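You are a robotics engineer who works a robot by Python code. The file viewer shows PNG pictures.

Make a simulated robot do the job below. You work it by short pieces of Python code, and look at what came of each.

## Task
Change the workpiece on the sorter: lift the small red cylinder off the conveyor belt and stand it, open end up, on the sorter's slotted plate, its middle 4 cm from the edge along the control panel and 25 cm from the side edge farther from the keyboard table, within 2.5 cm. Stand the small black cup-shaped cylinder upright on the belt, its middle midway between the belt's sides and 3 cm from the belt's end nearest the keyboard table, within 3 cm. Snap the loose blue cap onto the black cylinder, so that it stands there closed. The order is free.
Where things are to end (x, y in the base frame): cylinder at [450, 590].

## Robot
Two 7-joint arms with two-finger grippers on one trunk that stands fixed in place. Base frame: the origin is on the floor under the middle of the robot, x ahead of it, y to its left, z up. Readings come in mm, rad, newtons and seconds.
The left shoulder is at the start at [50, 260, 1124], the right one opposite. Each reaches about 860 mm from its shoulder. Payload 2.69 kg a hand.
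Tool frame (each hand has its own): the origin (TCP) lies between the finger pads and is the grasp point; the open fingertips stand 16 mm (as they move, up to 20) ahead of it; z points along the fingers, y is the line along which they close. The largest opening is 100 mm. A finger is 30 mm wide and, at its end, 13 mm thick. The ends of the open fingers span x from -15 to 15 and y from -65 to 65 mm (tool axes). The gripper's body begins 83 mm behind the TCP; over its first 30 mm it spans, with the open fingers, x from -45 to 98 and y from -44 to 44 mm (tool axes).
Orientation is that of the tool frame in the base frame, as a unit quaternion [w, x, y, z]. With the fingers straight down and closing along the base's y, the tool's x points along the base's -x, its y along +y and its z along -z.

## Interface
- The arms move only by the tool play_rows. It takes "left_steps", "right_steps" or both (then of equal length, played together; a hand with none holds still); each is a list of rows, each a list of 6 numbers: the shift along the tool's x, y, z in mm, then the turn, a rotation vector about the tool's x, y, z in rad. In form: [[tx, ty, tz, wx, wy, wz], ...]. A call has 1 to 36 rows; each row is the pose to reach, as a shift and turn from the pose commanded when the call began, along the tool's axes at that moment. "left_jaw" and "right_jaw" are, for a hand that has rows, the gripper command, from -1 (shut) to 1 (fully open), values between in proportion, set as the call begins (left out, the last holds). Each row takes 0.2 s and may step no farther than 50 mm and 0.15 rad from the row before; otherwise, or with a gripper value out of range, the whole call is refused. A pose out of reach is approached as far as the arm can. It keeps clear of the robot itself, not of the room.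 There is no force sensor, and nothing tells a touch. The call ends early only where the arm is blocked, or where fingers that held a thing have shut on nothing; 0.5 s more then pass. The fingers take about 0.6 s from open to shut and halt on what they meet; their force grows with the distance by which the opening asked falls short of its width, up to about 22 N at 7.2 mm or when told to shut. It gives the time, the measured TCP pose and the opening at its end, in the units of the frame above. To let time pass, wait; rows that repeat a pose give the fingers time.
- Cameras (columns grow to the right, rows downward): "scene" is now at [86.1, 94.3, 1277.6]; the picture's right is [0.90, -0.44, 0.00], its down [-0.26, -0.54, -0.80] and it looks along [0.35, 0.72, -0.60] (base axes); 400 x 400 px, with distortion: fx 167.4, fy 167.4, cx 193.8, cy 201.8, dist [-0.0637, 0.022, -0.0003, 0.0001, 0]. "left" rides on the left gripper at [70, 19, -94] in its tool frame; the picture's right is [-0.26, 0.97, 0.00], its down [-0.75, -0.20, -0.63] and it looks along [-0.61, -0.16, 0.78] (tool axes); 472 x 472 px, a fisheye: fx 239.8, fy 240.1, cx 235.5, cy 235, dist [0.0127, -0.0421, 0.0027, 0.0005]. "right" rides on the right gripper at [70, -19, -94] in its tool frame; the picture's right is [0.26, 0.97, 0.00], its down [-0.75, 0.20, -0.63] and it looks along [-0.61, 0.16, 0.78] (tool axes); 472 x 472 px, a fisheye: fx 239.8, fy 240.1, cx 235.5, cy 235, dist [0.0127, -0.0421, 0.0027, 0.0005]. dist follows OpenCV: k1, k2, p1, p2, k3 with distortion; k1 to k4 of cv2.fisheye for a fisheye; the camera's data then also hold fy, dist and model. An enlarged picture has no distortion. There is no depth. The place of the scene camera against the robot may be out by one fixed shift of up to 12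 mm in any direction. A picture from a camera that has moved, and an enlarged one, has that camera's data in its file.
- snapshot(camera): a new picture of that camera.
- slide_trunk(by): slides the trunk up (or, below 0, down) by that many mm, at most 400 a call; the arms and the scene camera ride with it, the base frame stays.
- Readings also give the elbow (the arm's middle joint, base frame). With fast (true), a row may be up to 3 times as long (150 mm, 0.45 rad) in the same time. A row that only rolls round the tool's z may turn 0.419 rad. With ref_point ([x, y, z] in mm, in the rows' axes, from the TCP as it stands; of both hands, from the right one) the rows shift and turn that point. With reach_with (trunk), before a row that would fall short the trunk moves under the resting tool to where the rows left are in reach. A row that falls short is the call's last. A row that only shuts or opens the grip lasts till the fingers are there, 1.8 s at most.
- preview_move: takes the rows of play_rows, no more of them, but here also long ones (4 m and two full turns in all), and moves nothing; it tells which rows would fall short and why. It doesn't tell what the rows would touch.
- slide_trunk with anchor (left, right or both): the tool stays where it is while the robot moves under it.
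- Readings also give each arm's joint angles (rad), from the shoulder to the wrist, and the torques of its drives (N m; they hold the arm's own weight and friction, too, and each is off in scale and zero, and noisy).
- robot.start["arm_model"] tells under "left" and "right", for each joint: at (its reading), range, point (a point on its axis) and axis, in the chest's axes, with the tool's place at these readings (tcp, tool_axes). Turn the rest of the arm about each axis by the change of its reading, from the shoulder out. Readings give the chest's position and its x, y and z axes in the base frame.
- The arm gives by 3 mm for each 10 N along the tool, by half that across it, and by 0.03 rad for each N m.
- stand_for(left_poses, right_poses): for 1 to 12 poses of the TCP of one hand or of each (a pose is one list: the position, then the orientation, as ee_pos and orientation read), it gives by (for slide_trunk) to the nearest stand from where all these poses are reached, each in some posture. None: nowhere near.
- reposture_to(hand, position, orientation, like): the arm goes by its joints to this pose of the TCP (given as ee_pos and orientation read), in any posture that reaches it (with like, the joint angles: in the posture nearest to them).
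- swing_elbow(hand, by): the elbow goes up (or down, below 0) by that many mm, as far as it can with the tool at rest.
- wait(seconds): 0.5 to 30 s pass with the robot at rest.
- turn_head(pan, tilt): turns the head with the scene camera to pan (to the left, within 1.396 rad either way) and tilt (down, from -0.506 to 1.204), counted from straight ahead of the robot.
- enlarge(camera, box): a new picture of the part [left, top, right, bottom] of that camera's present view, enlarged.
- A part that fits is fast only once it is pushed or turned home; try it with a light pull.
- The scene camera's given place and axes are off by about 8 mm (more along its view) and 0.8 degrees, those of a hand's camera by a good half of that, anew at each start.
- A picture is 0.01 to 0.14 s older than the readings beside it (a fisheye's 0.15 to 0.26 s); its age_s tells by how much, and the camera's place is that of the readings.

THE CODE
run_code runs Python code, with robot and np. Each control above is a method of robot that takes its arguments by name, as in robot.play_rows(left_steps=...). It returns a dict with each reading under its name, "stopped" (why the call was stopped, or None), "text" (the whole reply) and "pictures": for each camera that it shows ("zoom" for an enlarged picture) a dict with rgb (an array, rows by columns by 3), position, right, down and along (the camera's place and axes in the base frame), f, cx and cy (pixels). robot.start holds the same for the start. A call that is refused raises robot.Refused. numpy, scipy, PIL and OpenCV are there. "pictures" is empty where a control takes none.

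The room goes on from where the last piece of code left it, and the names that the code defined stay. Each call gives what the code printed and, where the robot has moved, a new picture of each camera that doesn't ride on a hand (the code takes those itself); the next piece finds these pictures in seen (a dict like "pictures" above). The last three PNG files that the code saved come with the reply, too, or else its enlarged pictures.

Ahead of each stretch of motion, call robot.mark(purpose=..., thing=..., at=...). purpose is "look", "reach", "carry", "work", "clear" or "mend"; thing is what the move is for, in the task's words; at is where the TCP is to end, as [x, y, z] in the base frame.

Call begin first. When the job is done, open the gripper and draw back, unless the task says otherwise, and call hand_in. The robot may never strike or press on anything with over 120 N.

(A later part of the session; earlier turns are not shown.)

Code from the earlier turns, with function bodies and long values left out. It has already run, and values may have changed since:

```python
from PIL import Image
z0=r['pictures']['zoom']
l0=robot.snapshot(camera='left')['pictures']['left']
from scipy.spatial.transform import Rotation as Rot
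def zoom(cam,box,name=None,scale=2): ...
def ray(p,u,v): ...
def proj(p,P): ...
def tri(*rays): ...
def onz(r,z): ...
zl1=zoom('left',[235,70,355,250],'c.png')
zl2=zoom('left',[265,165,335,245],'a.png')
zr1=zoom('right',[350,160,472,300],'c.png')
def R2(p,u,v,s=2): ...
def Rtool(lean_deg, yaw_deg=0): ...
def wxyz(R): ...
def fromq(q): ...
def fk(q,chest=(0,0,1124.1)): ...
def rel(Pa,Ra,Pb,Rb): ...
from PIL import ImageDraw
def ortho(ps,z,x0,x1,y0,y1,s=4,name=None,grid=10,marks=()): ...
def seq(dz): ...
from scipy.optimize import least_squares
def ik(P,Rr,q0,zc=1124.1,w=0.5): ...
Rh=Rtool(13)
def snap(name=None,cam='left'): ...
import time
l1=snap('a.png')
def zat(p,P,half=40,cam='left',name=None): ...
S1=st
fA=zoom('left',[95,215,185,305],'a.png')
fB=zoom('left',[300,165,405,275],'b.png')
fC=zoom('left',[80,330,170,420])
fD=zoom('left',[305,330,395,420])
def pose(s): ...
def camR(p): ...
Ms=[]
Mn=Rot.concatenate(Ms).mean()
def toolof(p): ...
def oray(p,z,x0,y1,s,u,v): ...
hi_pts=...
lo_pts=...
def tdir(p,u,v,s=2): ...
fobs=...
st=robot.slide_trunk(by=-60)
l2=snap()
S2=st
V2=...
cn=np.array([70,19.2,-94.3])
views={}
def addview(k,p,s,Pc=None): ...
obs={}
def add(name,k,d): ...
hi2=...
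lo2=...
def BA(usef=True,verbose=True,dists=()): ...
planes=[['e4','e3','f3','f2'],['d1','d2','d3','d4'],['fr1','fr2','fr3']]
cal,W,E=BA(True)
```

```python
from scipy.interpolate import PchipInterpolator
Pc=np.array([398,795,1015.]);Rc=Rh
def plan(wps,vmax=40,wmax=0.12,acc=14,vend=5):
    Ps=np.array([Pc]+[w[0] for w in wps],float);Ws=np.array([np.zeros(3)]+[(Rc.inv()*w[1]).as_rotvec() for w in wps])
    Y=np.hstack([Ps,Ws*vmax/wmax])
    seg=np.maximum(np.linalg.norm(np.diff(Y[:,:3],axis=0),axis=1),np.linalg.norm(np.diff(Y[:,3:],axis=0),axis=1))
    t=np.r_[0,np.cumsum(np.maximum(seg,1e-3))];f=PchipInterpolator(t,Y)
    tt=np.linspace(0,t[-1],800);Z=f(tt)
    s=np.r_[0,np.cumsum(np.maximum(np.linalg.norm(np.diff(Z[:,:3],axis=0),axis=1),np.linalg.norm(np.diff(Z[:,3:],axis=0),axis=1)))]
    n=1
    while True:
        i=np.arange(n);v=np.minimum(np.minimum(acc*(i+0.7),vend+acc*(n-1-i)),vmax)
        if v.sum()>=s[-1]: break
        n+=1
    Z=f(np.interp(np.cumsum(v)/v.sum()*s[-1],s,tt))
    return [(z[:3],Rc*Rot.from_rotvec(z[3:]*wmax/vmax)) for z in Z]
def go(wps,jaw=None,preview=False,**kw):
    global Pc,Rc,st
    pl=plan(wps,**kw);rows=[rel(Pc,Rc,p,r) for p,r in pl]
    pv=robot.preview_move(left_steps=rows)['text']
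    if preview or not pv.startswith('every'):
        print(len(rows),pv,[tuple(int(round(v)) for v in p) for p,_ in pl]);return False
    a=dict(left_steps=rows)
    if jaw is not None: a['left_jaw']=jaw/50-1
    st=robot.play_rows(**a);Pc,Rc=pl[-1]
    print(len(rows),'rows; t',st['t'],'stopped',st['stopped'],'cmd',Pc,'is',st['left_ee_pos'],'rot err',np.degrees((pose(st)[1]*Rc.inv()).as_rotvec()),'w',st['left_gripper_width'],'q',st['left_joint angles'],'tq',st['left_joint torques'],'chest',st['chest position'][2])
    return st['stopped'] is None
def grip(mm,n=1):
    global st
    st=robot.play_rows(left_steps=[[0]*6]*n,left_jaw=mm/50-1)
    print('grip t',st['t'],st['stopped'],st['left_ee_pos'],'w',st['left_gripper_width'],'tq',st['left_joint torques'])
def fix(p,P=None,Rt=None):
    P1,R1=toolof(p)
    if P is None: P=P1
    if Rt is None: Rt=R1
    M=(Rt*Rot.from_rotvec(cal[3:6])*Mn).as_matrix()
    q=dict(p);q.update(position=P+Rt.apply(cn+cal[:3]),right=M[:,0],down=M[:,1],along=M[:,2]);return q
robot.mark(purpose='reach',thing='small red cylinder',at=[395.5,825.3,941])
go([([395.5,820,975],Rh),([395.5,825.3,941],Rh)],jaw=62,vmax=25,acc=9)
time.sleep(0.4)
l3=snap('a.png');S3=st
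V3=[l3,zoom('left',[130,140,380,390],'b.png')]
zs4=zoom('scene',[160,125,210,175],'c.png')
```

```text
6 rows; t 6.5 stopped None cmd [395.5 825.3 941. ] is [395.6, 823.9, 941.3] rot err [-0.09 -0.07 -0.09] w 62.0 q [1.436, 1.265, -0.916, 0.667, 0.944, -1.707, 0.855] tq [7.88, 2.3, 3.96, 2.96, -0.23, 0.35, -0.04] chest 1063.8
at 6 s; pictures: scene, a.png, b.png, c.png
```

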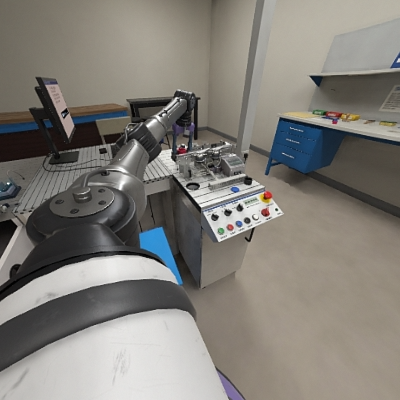

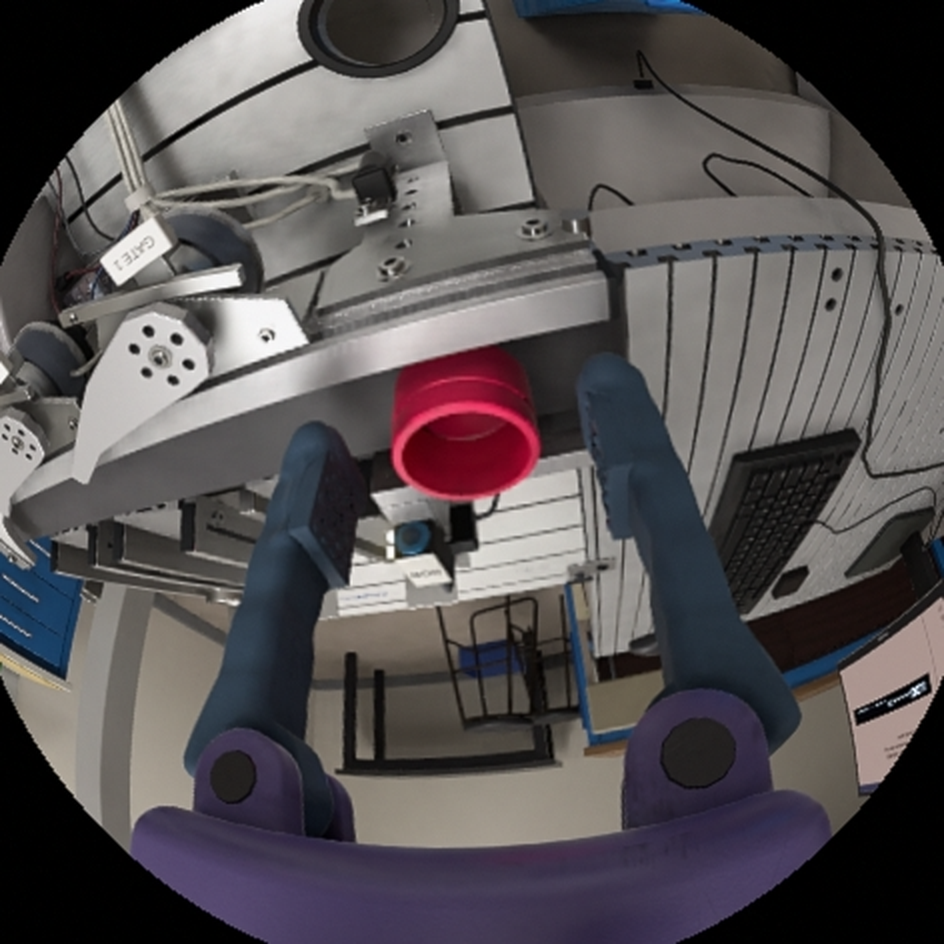

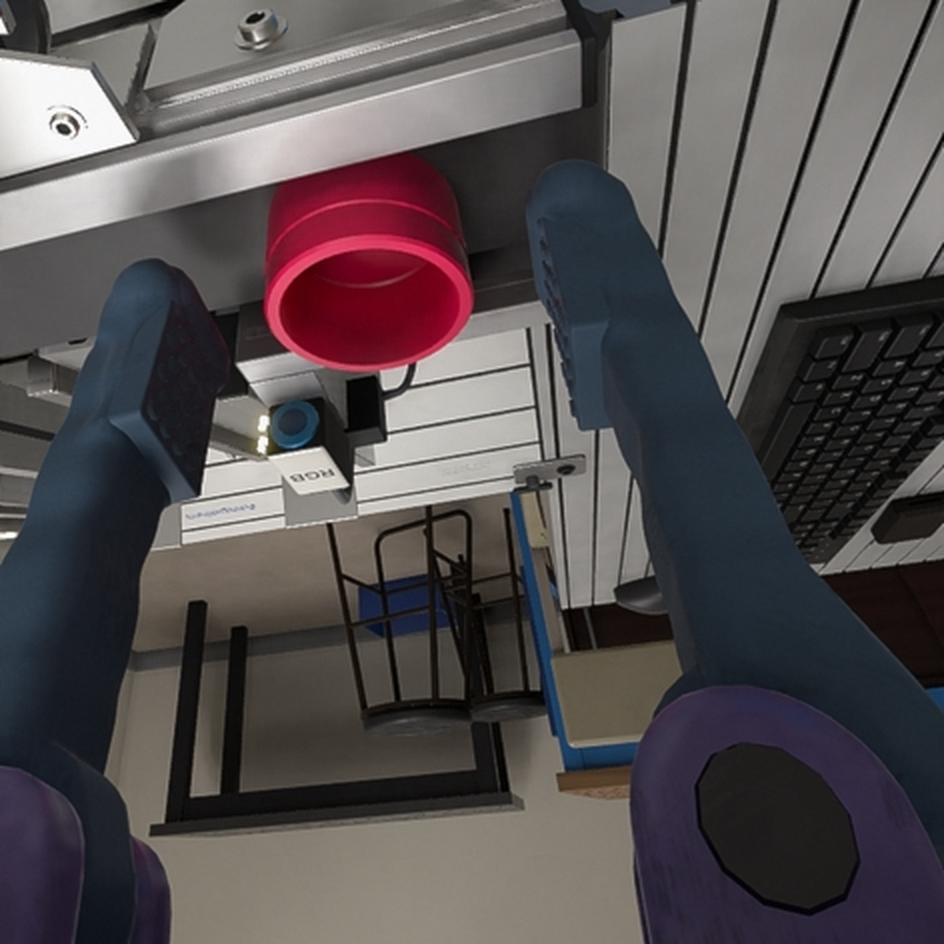

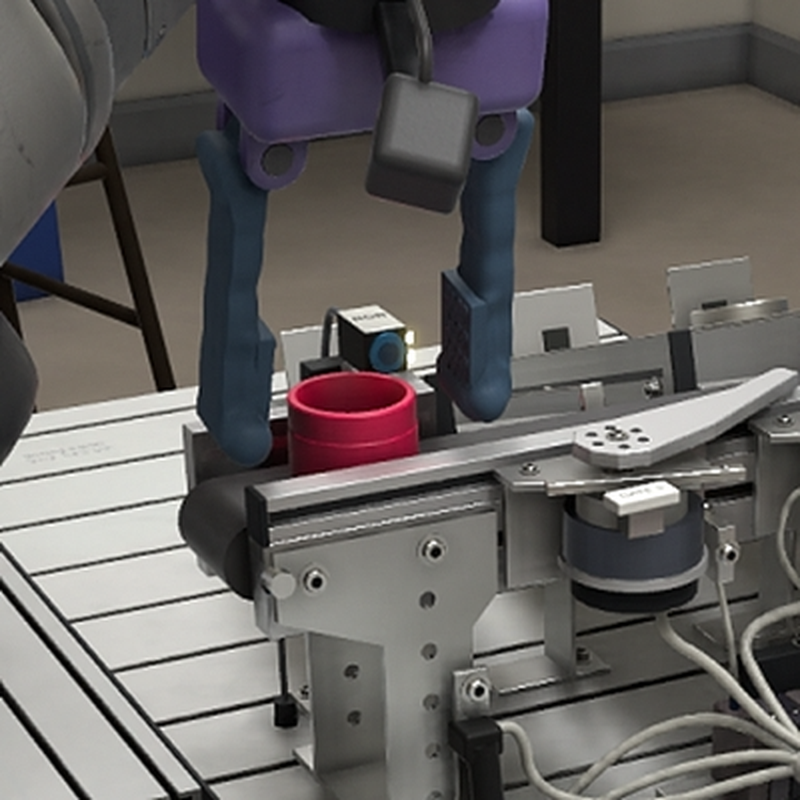

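```python
V3=[l3,zoom('left',[30,10,350,320]),zat(l3,[445,780,928],55),zat(l3,[425,865,935],45),zat(l3,[360,820,925],55),zat(l3,[396,828,930],55)]
ortho(V3,916,310,490,770,920,s=6,name='b.png')
fA2=zoom('left',[120,200,220,305],'a.png')
fB2=zoom('left',[260,170,365,280],'c.png')
print(l3['position'],toolof(l3)[0])
```

```text
[ 377.2  734.  1018.9] [396.65 823.22 942.6 ]
at 6 s; pictures: b.png, a.png, c.png
```

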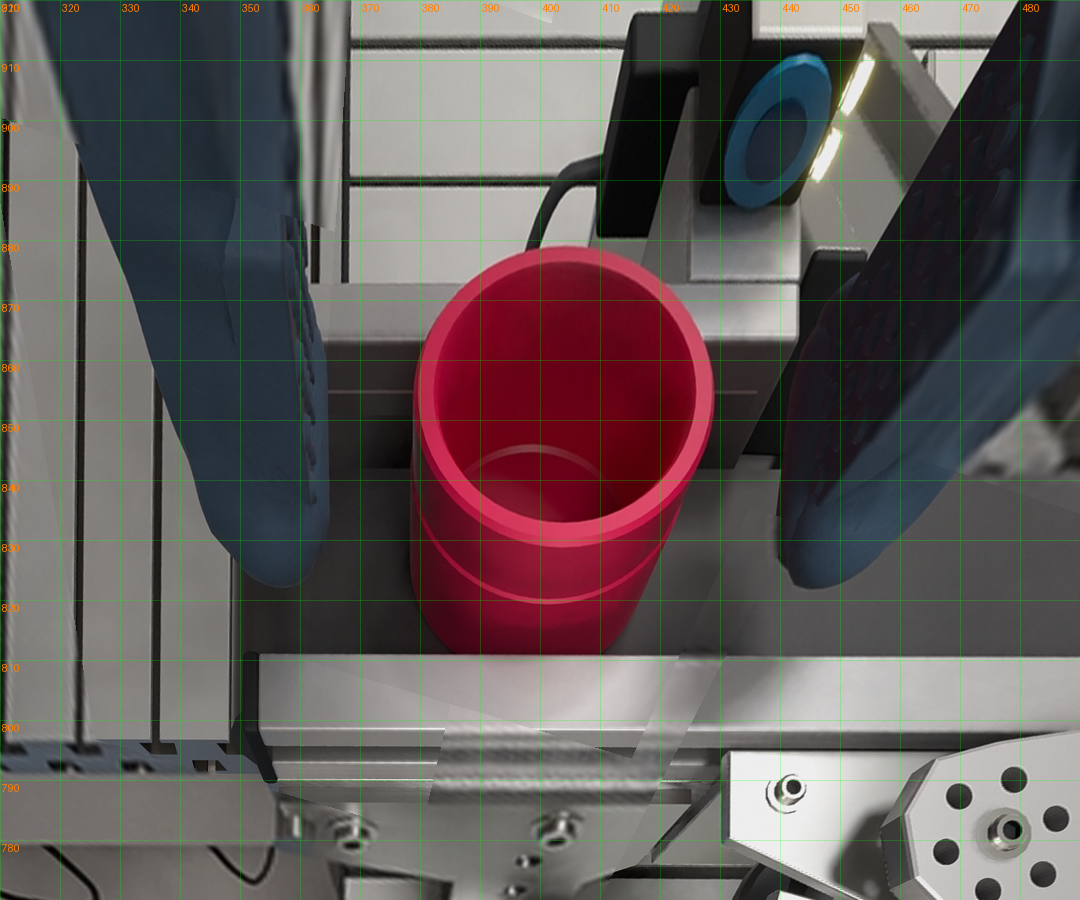

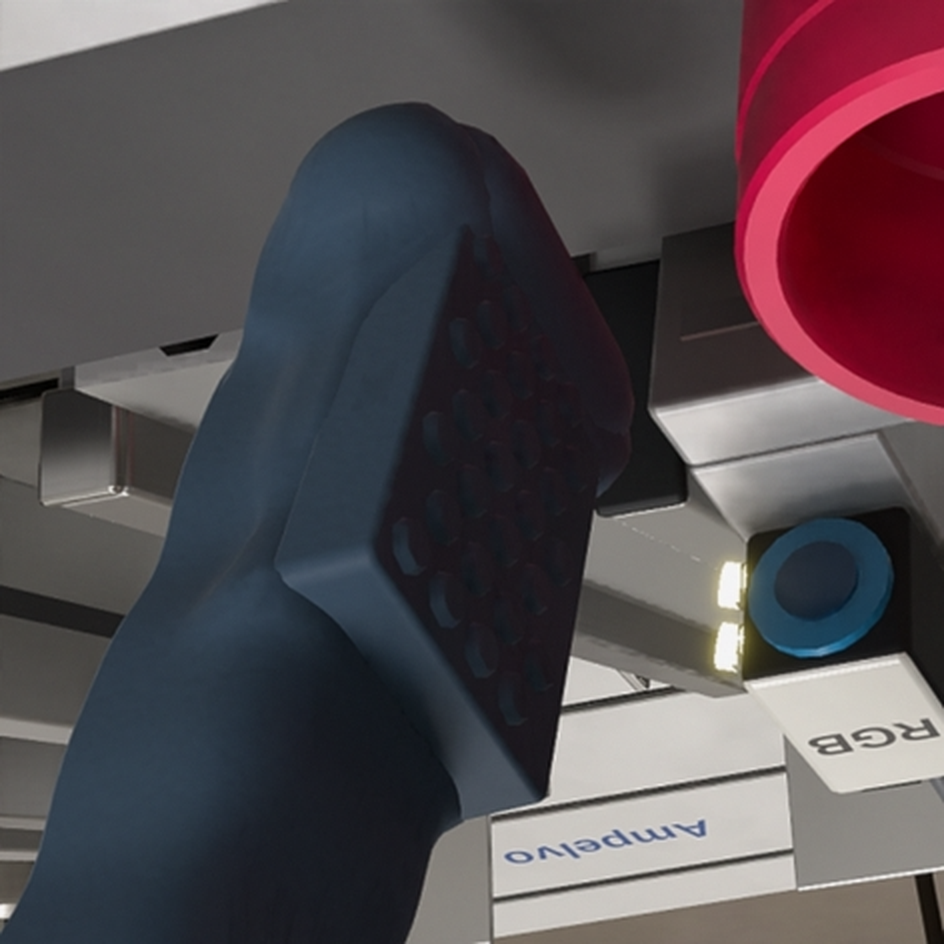

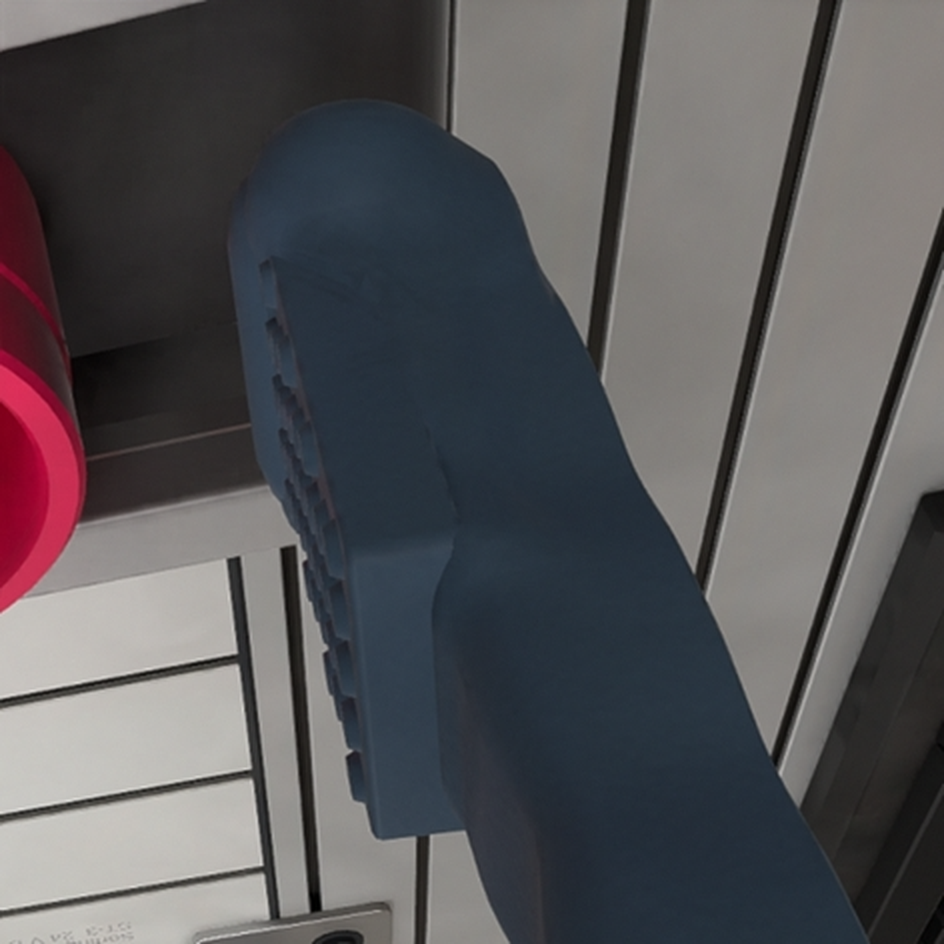

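```python
for i in range(3):
    r=robot.snapshot(camera='left');print({k:v for k,v in r.items() if k in('t','left_ee_pos','left_orientation','left_joint angles','chest position')},toolof(r['pictures']['left'])[0])
for s in (robot.start,S1,S2,S3): print(fk(s['left_joint angles'],(0,0,s['chest position'][2]))[0],s['left_ee_pos'])
addview(3,l3,S3)
hi3=dict(fr3=(796,340),nr1=(260,654),nr2=(260,729),wp=(730,752),screw=(792,788),lens=(779,133),s1=(753,38),s2=(863,39),post=(866,250),red=(565,391),g1=(959,796),g2=(945,852))
for k,a in hi3.items(): add(k,3,oray(l3,916,310,920,6,*a))
cal,W,E=BA(True)
c=cn+cal[:3];dR=Rot.from_rotvec(cal[3:6])
def mir(d,sx,sy): m=np.array([sx,sy,1]);return (c*m,dR.apply(d)*m)
print('pad tip corner',tri(mir(tdir(fA2,470,228),1,-1),mir(tdir(fB2,272,258),1,1)))
print('pad base corner',tri(mir(tdir(fA2,372,548),1,-1),mir(tdir(fB2,346,550),1,1)),tri(mir(tdir(fA2,547,797),-1,-1),mir(tdir(fB2,376,836),-1,1)))
print('tip silhouettes',tri(mir(tdir(fA2,410,102),1,-1),mir(tdir(fB2,340,101),1,1)))
for p,u,v in ((fA2,390,104),(fB2,335,102)):
    d=dR.apply(tdir(p,u,v));print(c,d,'at z=16:',c+d*(16-c[2])/d[2])
```

```text
{} [396.65 823.22 942.6 ]
{} [396.65 823.22 942.6 ]
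{} [396.65 823.22 942.6 ]
[ 360.14  512.16 1165.69] [360.1, 511.0, 1166.2]
[ 397.79  795.38 1075.16] [398.9, 794.7, 1075.4]
[ 397.02  795.32 1015.05] [398.1, 795.2, 1015.6]
[395.83 823.65 941.4 ] [395.6, 823.9, 941.3]
dc [0.4  0.63 0.94] +- [0.77 0.51 2.4 ] dr deg [-0.3  -0.23 -0.25] +- [0.09 0.08 0.15] F [ 10.42  50.97  -0.04  42.95 -26.47  11.87  32.19 -80.24] chi2 38.68293357786693 308 sd pt [0.36 1.03 2.58]
{'fr1': [351.5, 850.6, 925.4], 'fr2': [351.5, 858.9, 925.4], 'fr3': [433.3, 850.7, 925.4], 'nr1': [353.1, 804.4, 924.3], 'nr2': [353.2, 793.1, 924.2], 'wp': [426.2, 791.9, 920.5], 'screw': [434.5, 785.1, 922.7], 'lens': [425.1, 867.1, 934.6], 's1': [418.4, 869.9, 940.4], 's2': [432.5, 870.1, 940.1], 'post': [442.5, 862.0, 926.9], 'red': [395.7, 828.1, 938.1], 'g1': [452.6, 779.6, 931.0], 'g2': [450.8, 771.8, 930.9], 'ring': [394.8, 709.7, 795.7], 'e4': [353.2, 723.5, 794.5], 'e3': [353.1, 673.4, 794.5], 'f3': [699.4, 673.1, 794.5], 'f2': [699.2, 623.3, 794.5], 'd1': [451.0, 661.5, 823.7], 'd2': [451.0, 636.0, 823.7], 'd3': [651.4, 661.2, 823.8], 'd4': [651.2, 635.8, 823.8]}
pad tip corner (array([ 9.9, 33. ,  3.1]), [0.1, 0.1])
pad base corner (array([ 10.5,  31. , -25.2]), [0.1, 0.1]) (array([ 10.8,  31.1, -24.9]), [0.0, 0.0])
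tip silhouettes (array([11.2, 40.6, 18.3]), [0.0, 0.0])
[ 70.4   19.83 -93.36] [-0.42 -0.44  0.79] at z=16: [ 12.53 -40.73  16.  ]
[ 70.4   19.83 -93.36] [-0.46  0.16  0.87] at z=16: [12.43 39.85 16.  ]
at 6 s; pictures: none, as the robot has not moved
```

```python
grip(0)
time.sleep(0.4)
l4=snap();S4=st;g4=zoom('left',[160,150,310,300],'a.png')
zs5=zoom('scene',[160,125,210,175],'c.png')
print(toolof(l4)[0])
```

```text
grip t 7.0 None [395.6, 824.1, 941.0] w 39.9 tq [8.01, 2.1, 3.85, 3.17, -0.32, 0.26, 0.04]
[396.58 823.42 942.3 ]
at 7 s; pictures: scene, a.png, c.png
```

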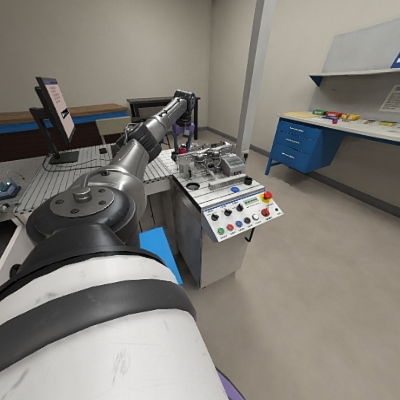

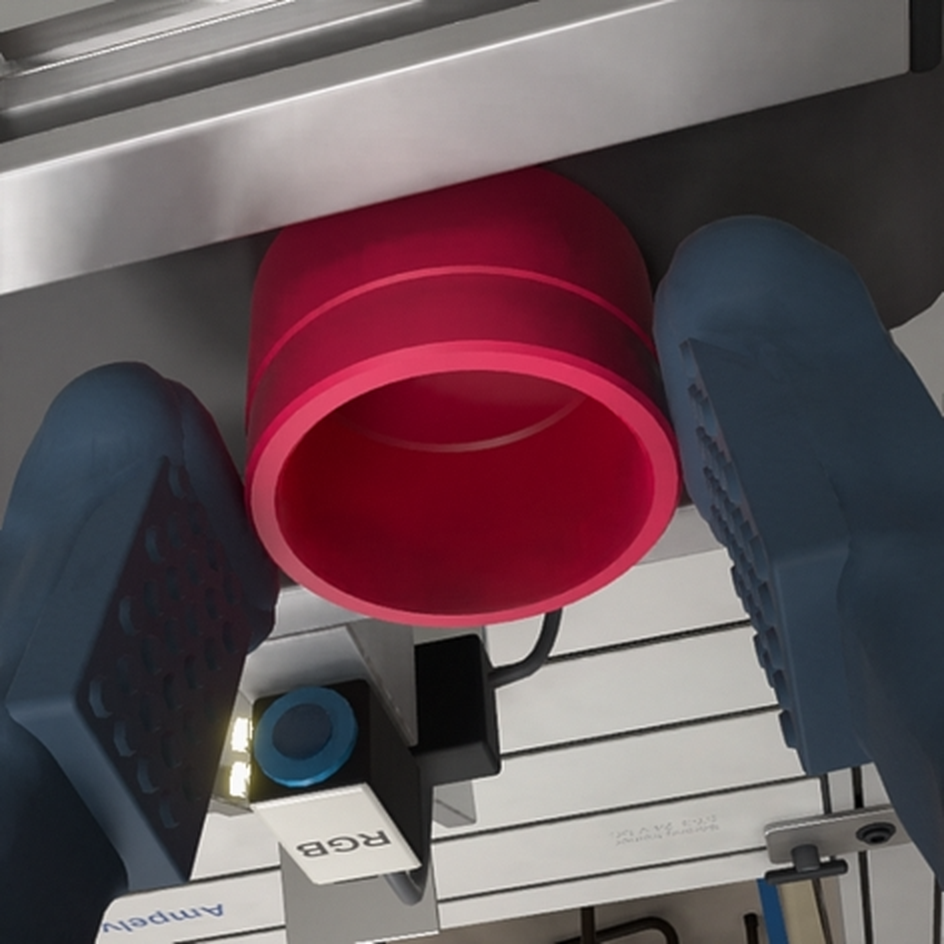

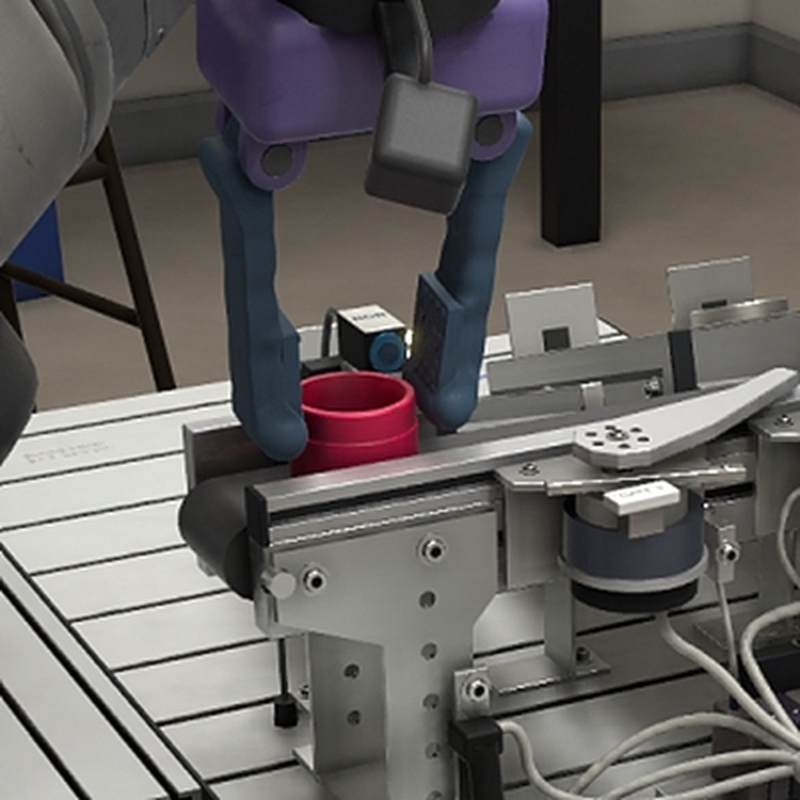

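```python
robot.mark(purpose='carry',thing='small red cylinder',at=[450,586,822])
go([([395.5,824,965],Rh),([402,790,990],Rh),([432,670,965],Rh),([449,592,885],Rh),([450,586,838],Rh)],vmax=42,acc=13)
time.sleep(0.4)
l5=snap('a.png');S5=st;g5=zoom('left',[160,150,310,300],'b.png')
zs6=zoom('scene',[195,160,261,226],'c.png')
print(toolof(l5)[0],fk(st['left_joint angles'],(0,0,st['chest position'][2]))[0])
```

```text
12 rows; t 9.9 stopped None cmd [450. 586. 838.] is [450.1, 586.7, 838.1] rot err [-0.09 -0.07 -0.09] w 39.9 q [1.011, 1.347, -0.976, 1.566, 1.23, -1.653, 1.735] tq [8.43, 6.21, 7.29, 0.87, -0.31, 0.13, -0.05] chest 1064.0
[451.6  585.99 838.42] [450.35 585.98 838.32]
at 10 s; pictures: scene, a.png, b.png, c.png
```

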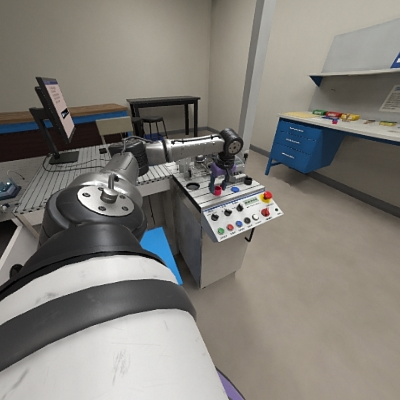

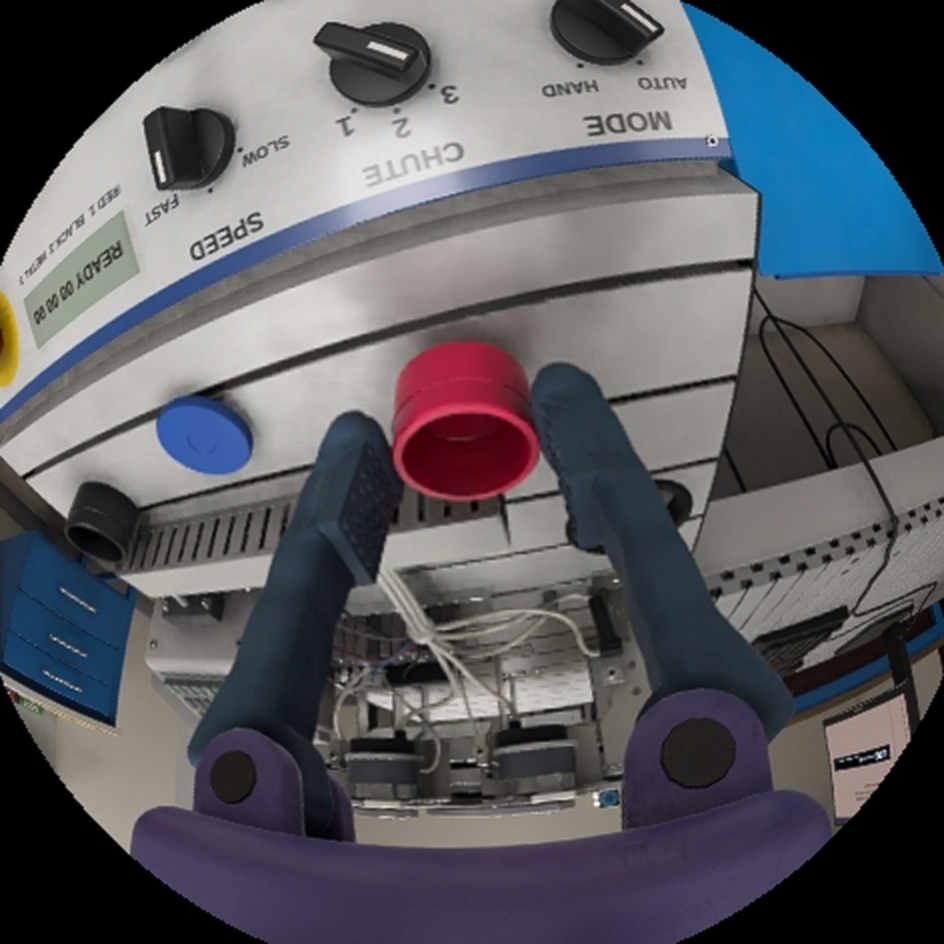

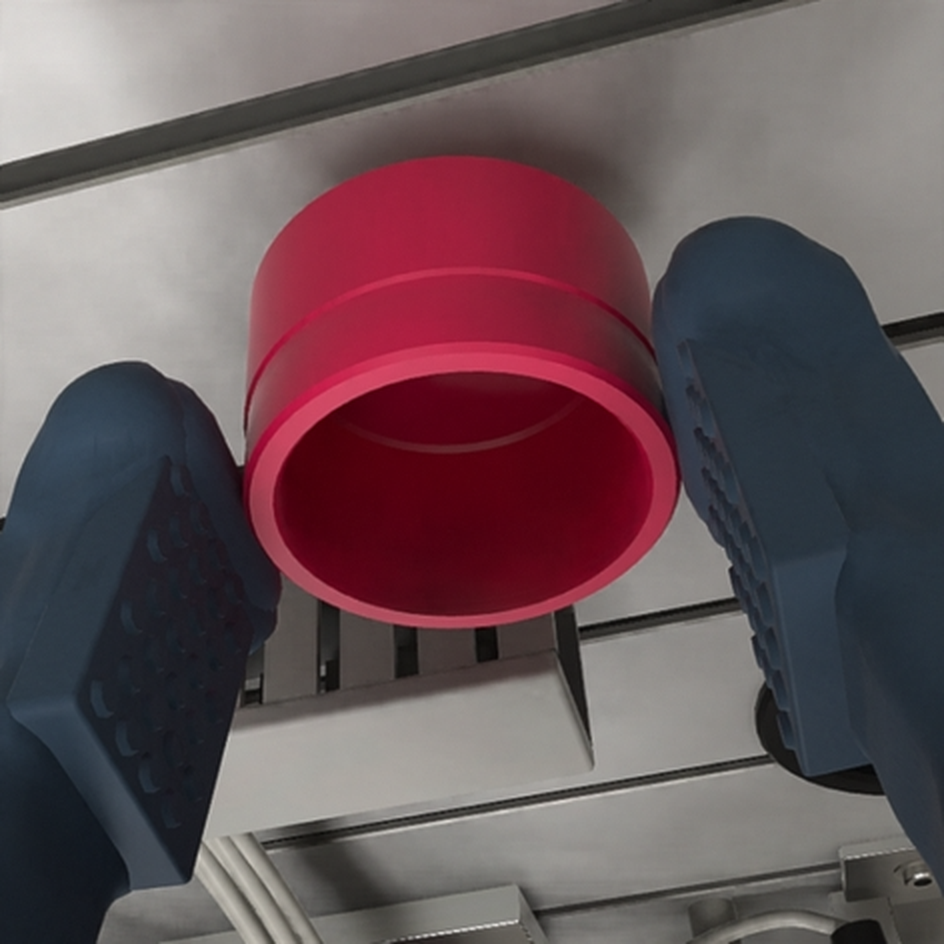

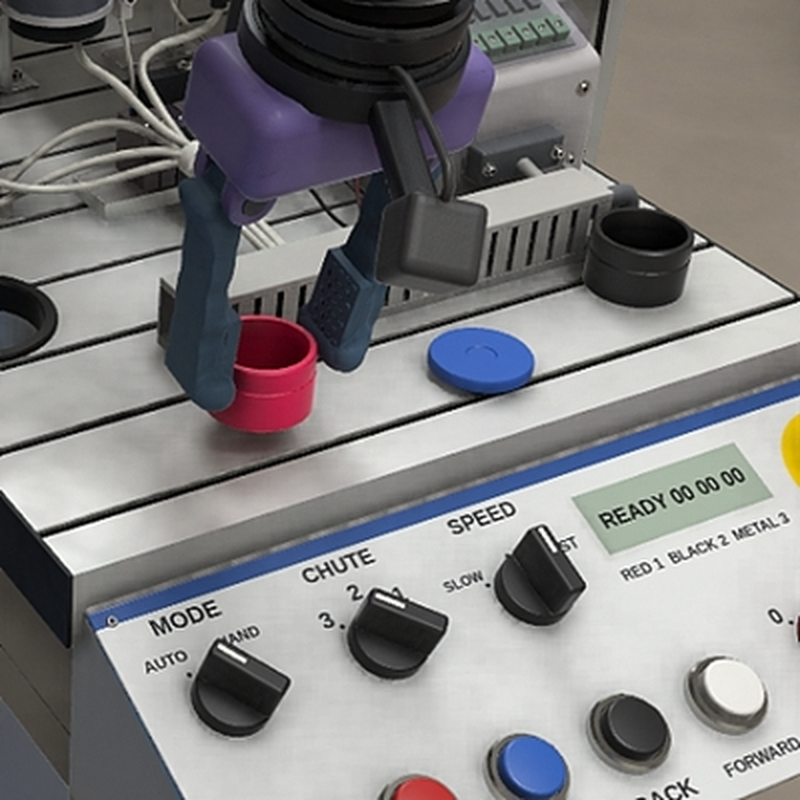

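```python
def tiles(p,n=4,ov=12,lo=30,hi=442,vlo=20,vhi=330):
    out=[p];w=(hi-lo)/n
    for i in range(n):
        v=vlo
        while v<vhi-5:
            try: out.append(zoom('left',[max(0,lo+i*w-ov),max(0,v-ov),min(472,lo+(i+1)*w+ov),min(472,v+w+ov)]))
            except robot.Refused: pass
            v+=w
    return [p]+sorted(out[1:],key=lambda q:q['f'])
V5=tiles(l5)+[zat(l5,[552,587,800],35),zat(l5,[648,611,808],28),zat(l5,[353,560,795],35),zat(l5,[699,560,795],18)]
ortho(V5,790,330,720,500,760,s=3,name='a.png',grid=20)
ortho(V5,800,510,720,540,680,s=5,name='b.png',grid=10)
ortho([l0,zl1,zl2],800,510,720,540,680,s=5,name='c.png',grid=10);
```

```text
at 10 s; pictures: a.png, b.png, c.png
```

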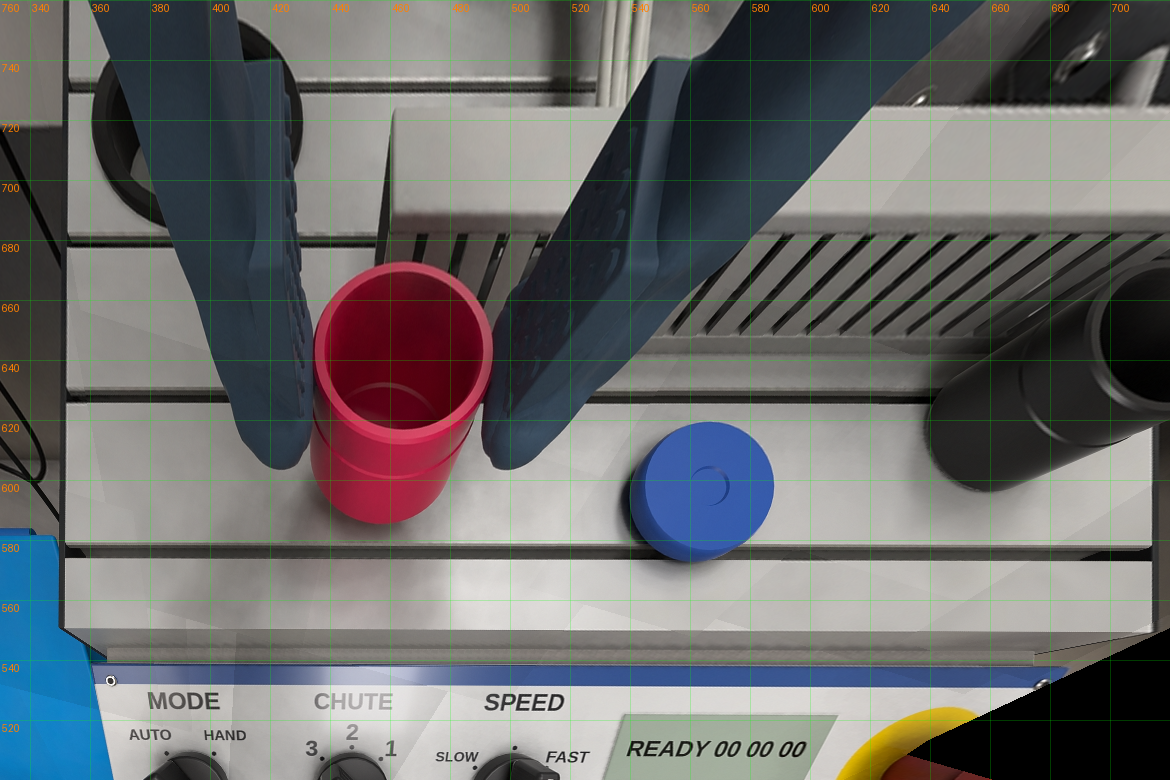

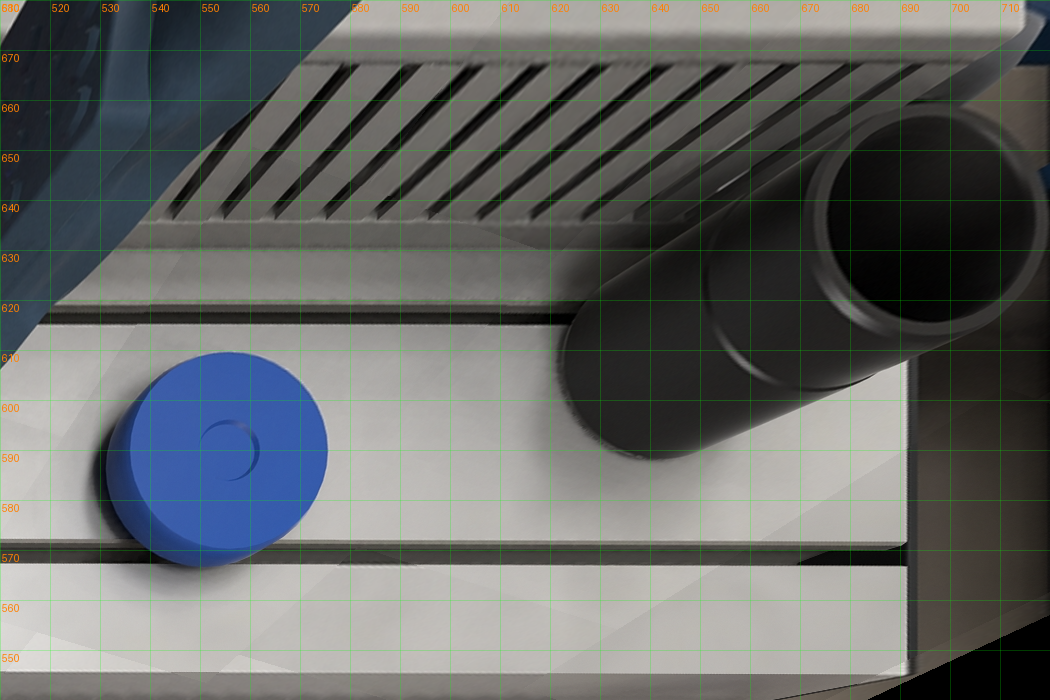

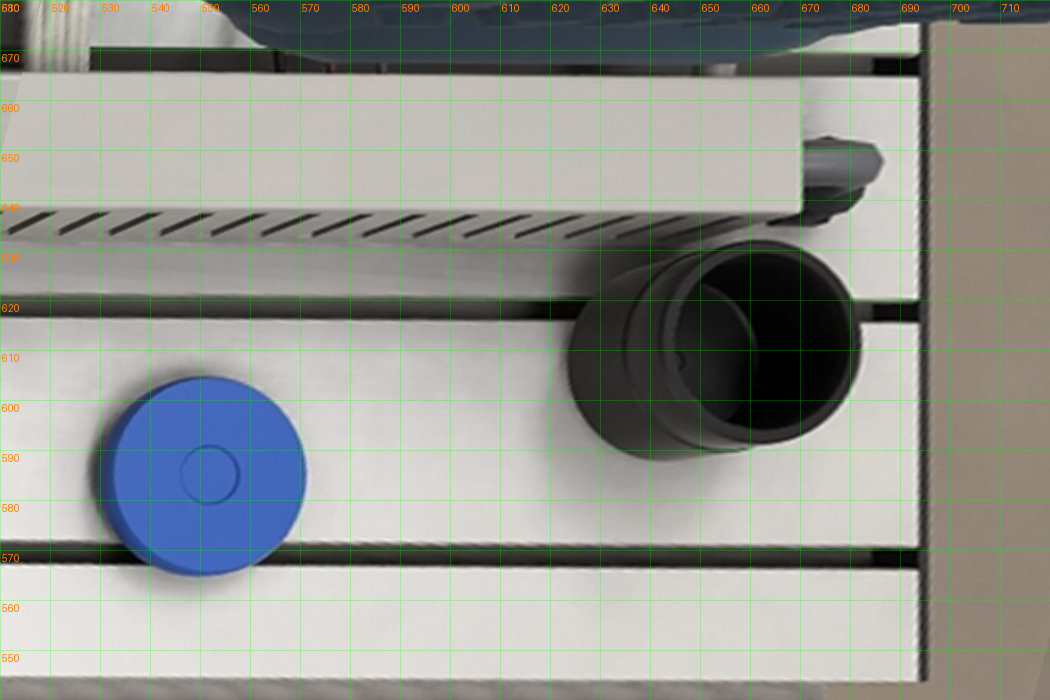

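```python
cn=np.array([70,18.75,-94.3])
def best(p,s):
    P,Rt=toolof(p)
    return np.mean([P,pose(s)[0],fk(s['left_joint angles'],(0,0,s['chest position'][2]))[0]],0),Rot.concatenate([Rt,pose(s)[1]]).mean()
def addview(k,p,s): views[k]=best(p,s)+(p,)
for k,p,s in ((0,l0,robot.start),(1,l1,S1),(2,l2,S2),(3,l3,S3),(5,l5,S5)): addview(k,p,s)
for k,a in dict(e2=(70,414.5),e1=(69,566.5),c0=(69,643),f1=(1117,572),c1=(1117,648),ps0=(87,681),ps1=(1058,686)).items(): add(k,0,oray(l0,790,330,760,3,*a))
for k,a in dict(e4=(69,85),e3=(67,240),e2=(66,395.5),e1=(65,551),c0=(64,628),f1=(1152,554),c1=(1152,632),ps0=(110,680),ps1=(1044,686),d1=(395,107),d2=(392,213)).items(): add(k,5,oray(l5,790,330,760,3,*a))
for k,a,b in (('cap',(210,475),(230,450)),('black',(764,342),(932,218))):
    add(k,0,oray(l0,800,510,680,5,*a));add(k,5,oray(l5,800,510,680,5,*b))
planes[0]=['e4','e3','f3','f2','e2','e1','c0','f1','c1']
cal,W,E=BA(True)
def vpose(k): return views[k][0]+E[k][:3],views[k][1]*Rot.from_rotvec(E[k][3:])
def circ(C,r,n=72,Rr=None):
    a=np.linspace(0,2*np.pi,n,endpoint=False);X=np.stack([np.cos(a),np.sin(a),0*a],1)*r
    return np.array(C)+(X if Rr is None else Rr.apply(X))
def over(p,curves,name,s=2):
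    im=Image.fromarray(p['rgb']);im=im.resize((im.width*s,im.height*s),Image.LANCZOS);d=ImageDraw.Draw(im)
    for c,col in zip(curves,['yellow','lime','cyan','orange','magenta','white']*3):
        for u,v in (proj(p,c)+.5)*s-.5: d.ellipse([u-1,v-1,u+1,v+1],fill=col)
    im.save(name)
top=W['red']-vpose(3)[0]+vpose(5)[0];print(top,vpose(3)[0],vpose(5)[0])
over(fix(g5,*vpose(5)),[circ(top,19),circ(top-[0,0,25],20),circ(top,17)],'a.png')
```

```text
dc [0.43 1.18 1.24] +- [0.67 0.4  2.32] dr deg [-0.27 -0.2  -0.22] +- [0.08 0.06 0.1 ] F [ 10.43  51.02   0.36  43.   -26.1   11.76  32.28 -79.89] chi2 54.62374193875777 385 sd pt [0.36 0.88 2.45]
{'fr1': [351.2, 850.8, 924.9], 'fr2': [351.2, 859.0, 925.0], 'fr3': [432.9, 850.7, 925.0], 'nr1': [352.8, 804.5, 923.9], 'nr2': [352.8, 793.2, 923.7], 'wp': [425.8, 792.0, 920.0], 'screw': [434.1, 785.2, 922.3], 'lens': [424.8, 867.2, 934.1], 's1': [418.1, 870.0, 939.9], 's2': [432.1, 870.2, 939.6], 'post': [442.2, 862.1, 926.5], 'red': [395.3, 828.2, 937.6], 'g1': [452.2, 779.7, 930.6], 'g2': [450.4, 771.9, 930.5], 'ring': [394.4, 709.8, 795.3], 'e4': [352.8, 723.6, 793.9], 'e3': [352.6, 673.5, 793.9], 'f3': [699.1, 673.0, 793.9], 'f2': [698.9, 623.2, 793.9], 'd1': [450.7, 661.6, 823.6], 'd2': [450.3, 636.2, 823.6], 'd3': [650.6, 661.2, 823.7], 'd4': [650.5, 635.8, 823.7], 'e2': [352.4, 623.6, 793.8], 'e1': [352.3, 573.5, 793.8], 'c0': [352.3, 548.7, 793.9], 'f1': [698.7, 573.3, 793.8], 'c1': [698.6, 548.4, 793.8], 'ps0': [360.2, 535.9, 780.8], 'ps1': [691.0, 535.1, 780.2], 'cap': [550.5, 588.6, 801.4], 'black': [646.8, 612.7, 818.9]}
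[450.61 590.78 833.95] [395.31 823.79 941.95] [450.57 586.34 838.31]
at 10 s; pictures: a.png
```

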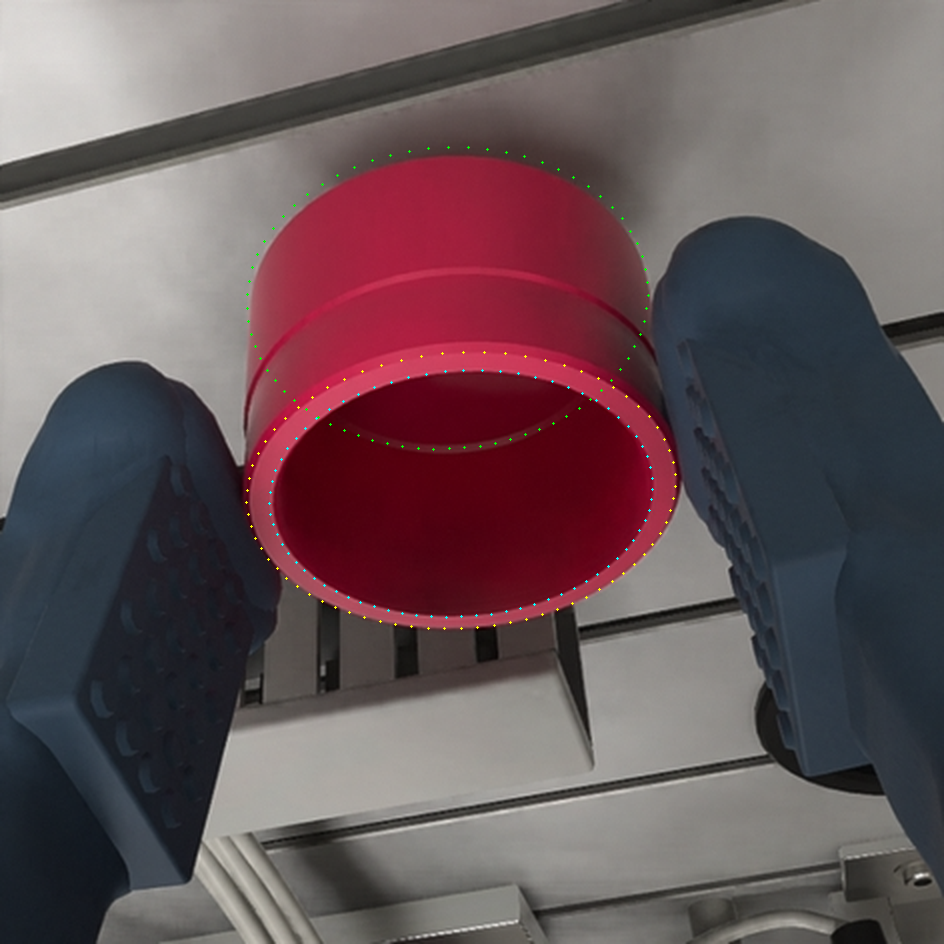

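```python
print('estop',tri(R2(zl1,242,866),ray(z0,317,232),R2(zr1,22,574)))
go([([450,585,822.5],Rh)],vmax=12,acc=8,vend=4)
time.sleep(0.4)
g6=zoom('left',[160,150,310,300],'b.png');S6=st
print(best(g6,st)[0])
zs7=zoom('scene',[200,175,240,215],'c.png')
```

```text
estop (array([657. , 492.6, 794.8]), [3.5, 7.2, 5.8])
3 rows; t 10.8 stopped None cmd [450.  585.  822.5] is [450.7, 585.4, 824.0] rot err [-0.01 -0.15 -0.1 ] w 39.9 q [0.983, 1.342, -0.984, 1.56, 1.222, -1.618, 1.745] tq [7.33, 4.38, 5.82, 0.91, 0.11, 0.38, 0.03] chest 1064.2
[450.68 585.13 824.21]
at 11 s; pictures: scene, b.png, c.png
```

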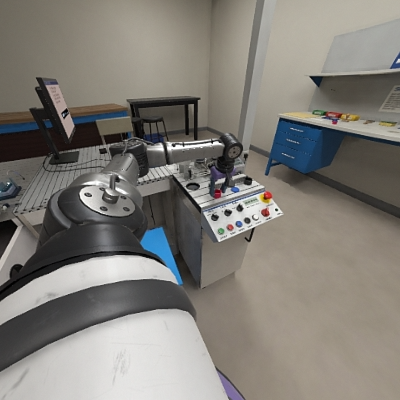

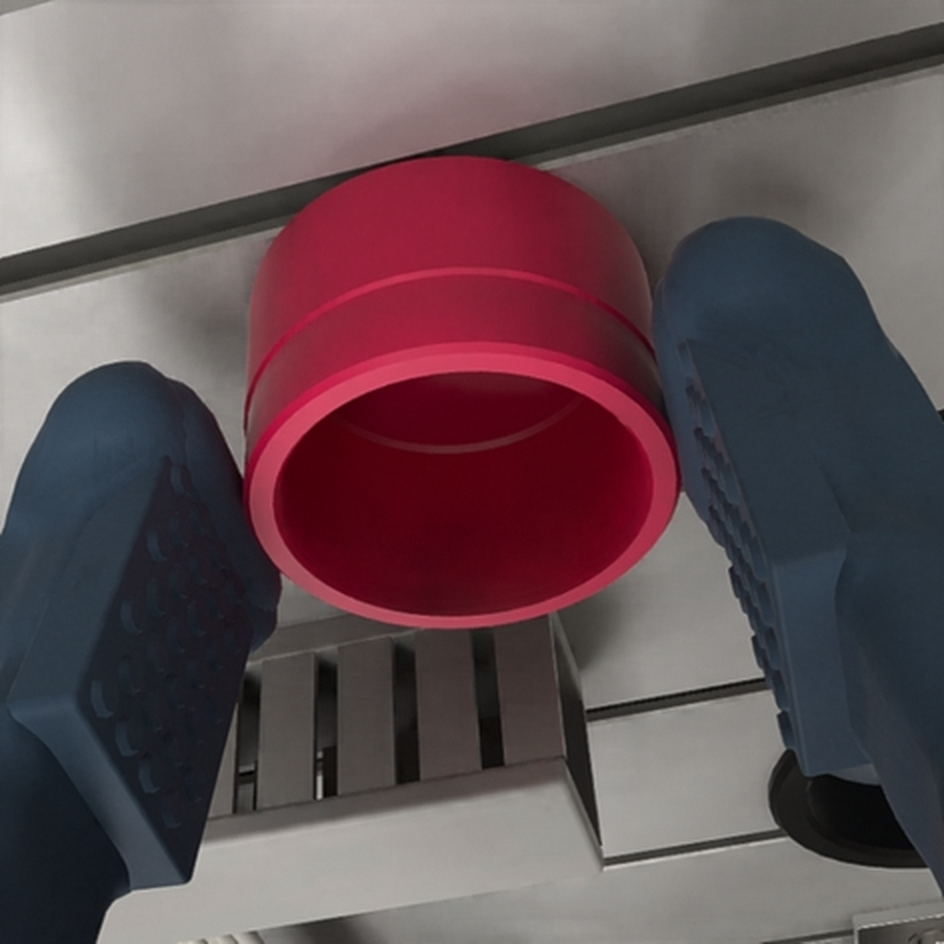

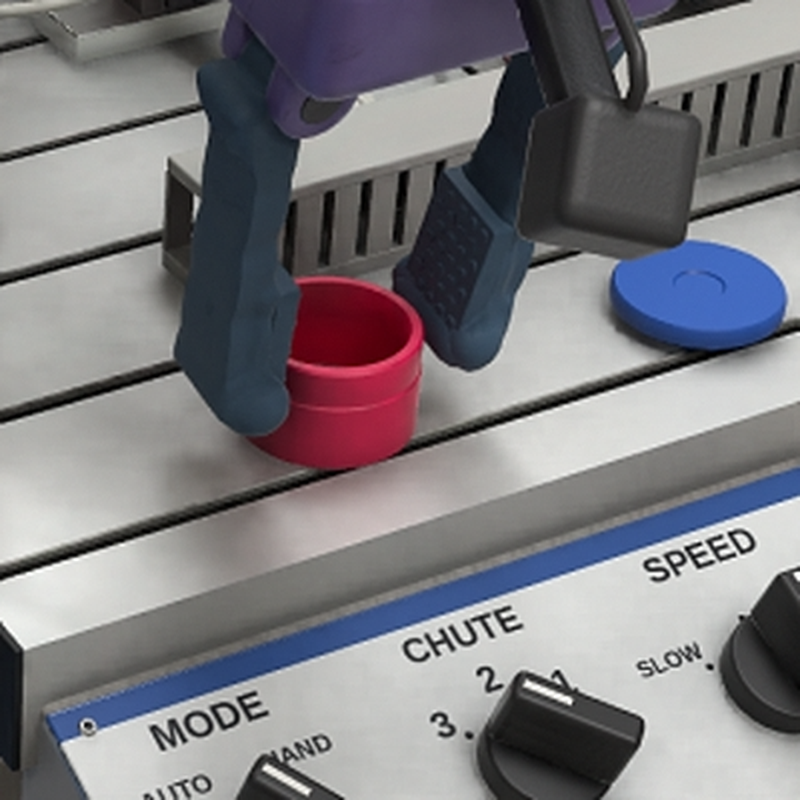

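```python
Rb=Rtool(30,-8)
Cb=np.array([646.8,612.7,810.])
Pb=Cb-Rb.apply([-3,0,11]);print(Pb)
wp=[([450,583,855],Rh),([490,578,872],Rtool(17,-2)),([600,585,872],Rtool(28,-7)),(Pb+[-1,-8,32],Rb)]
go(wp+[(Pb,Rb)],preview=True)
pv=robot.preview_move(left_steps=[rel(Pc,Rc,p,r) for p,r in plan(wp+[(Pb,Rb)])])['text']
if pv.startswith('every'):
    robot.mark(purpose='clear',thing='small red cylinder',at=[450,583,855])
    grip(54)
    robot.mark(purpose='reach',thing='small black cup-shaped cylinder',at=[float(v) for v in Pb.round(1)])
    go(wp,vmax=40,acc=13)
    time.sleep(0.4)
    l7=snap('a.png');S7=st
    zs8=zoom('scene',[205,160,265,220],'c.png')
    V7=tiles(l7)+[zat(l7,[552,587,800],35),zat(l7,[648,611,812],50,name='b.png')]
```

```text
[645.67 604.68 818.03]
10 every row is in reach [(450, 585, 832), (450, 583, 855), (480, 578, 871), (518, 579, 872), (556, 581, 872), (594, 584, 872), (630, 591, 864), (645, 600, 840), (646, 604, 823), (646, 605, 818)]
grip t 11.6 None [449.8, 585.4, 821.1] w 53.8 tq [8.27, 6.38, 7.37, 1.01, -0.34, 0.2, 0.01]
10 rows; t 14.0 stopped None cmd [644.67 596.68 850.03] is [644.0, 596.7, 849.5] rot err [0.02 0.17 0.15] w 53.8 q [1.363, 0.686, -1.138, 0.665, 0.723, -1.52, 1.367] tq [15.1, 2.07, 3.92, 2.27, -0.74, 0.28, 0.03] chest 1063.3
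at 14 s; pictures: scene, a.png, c.png, b.png
```

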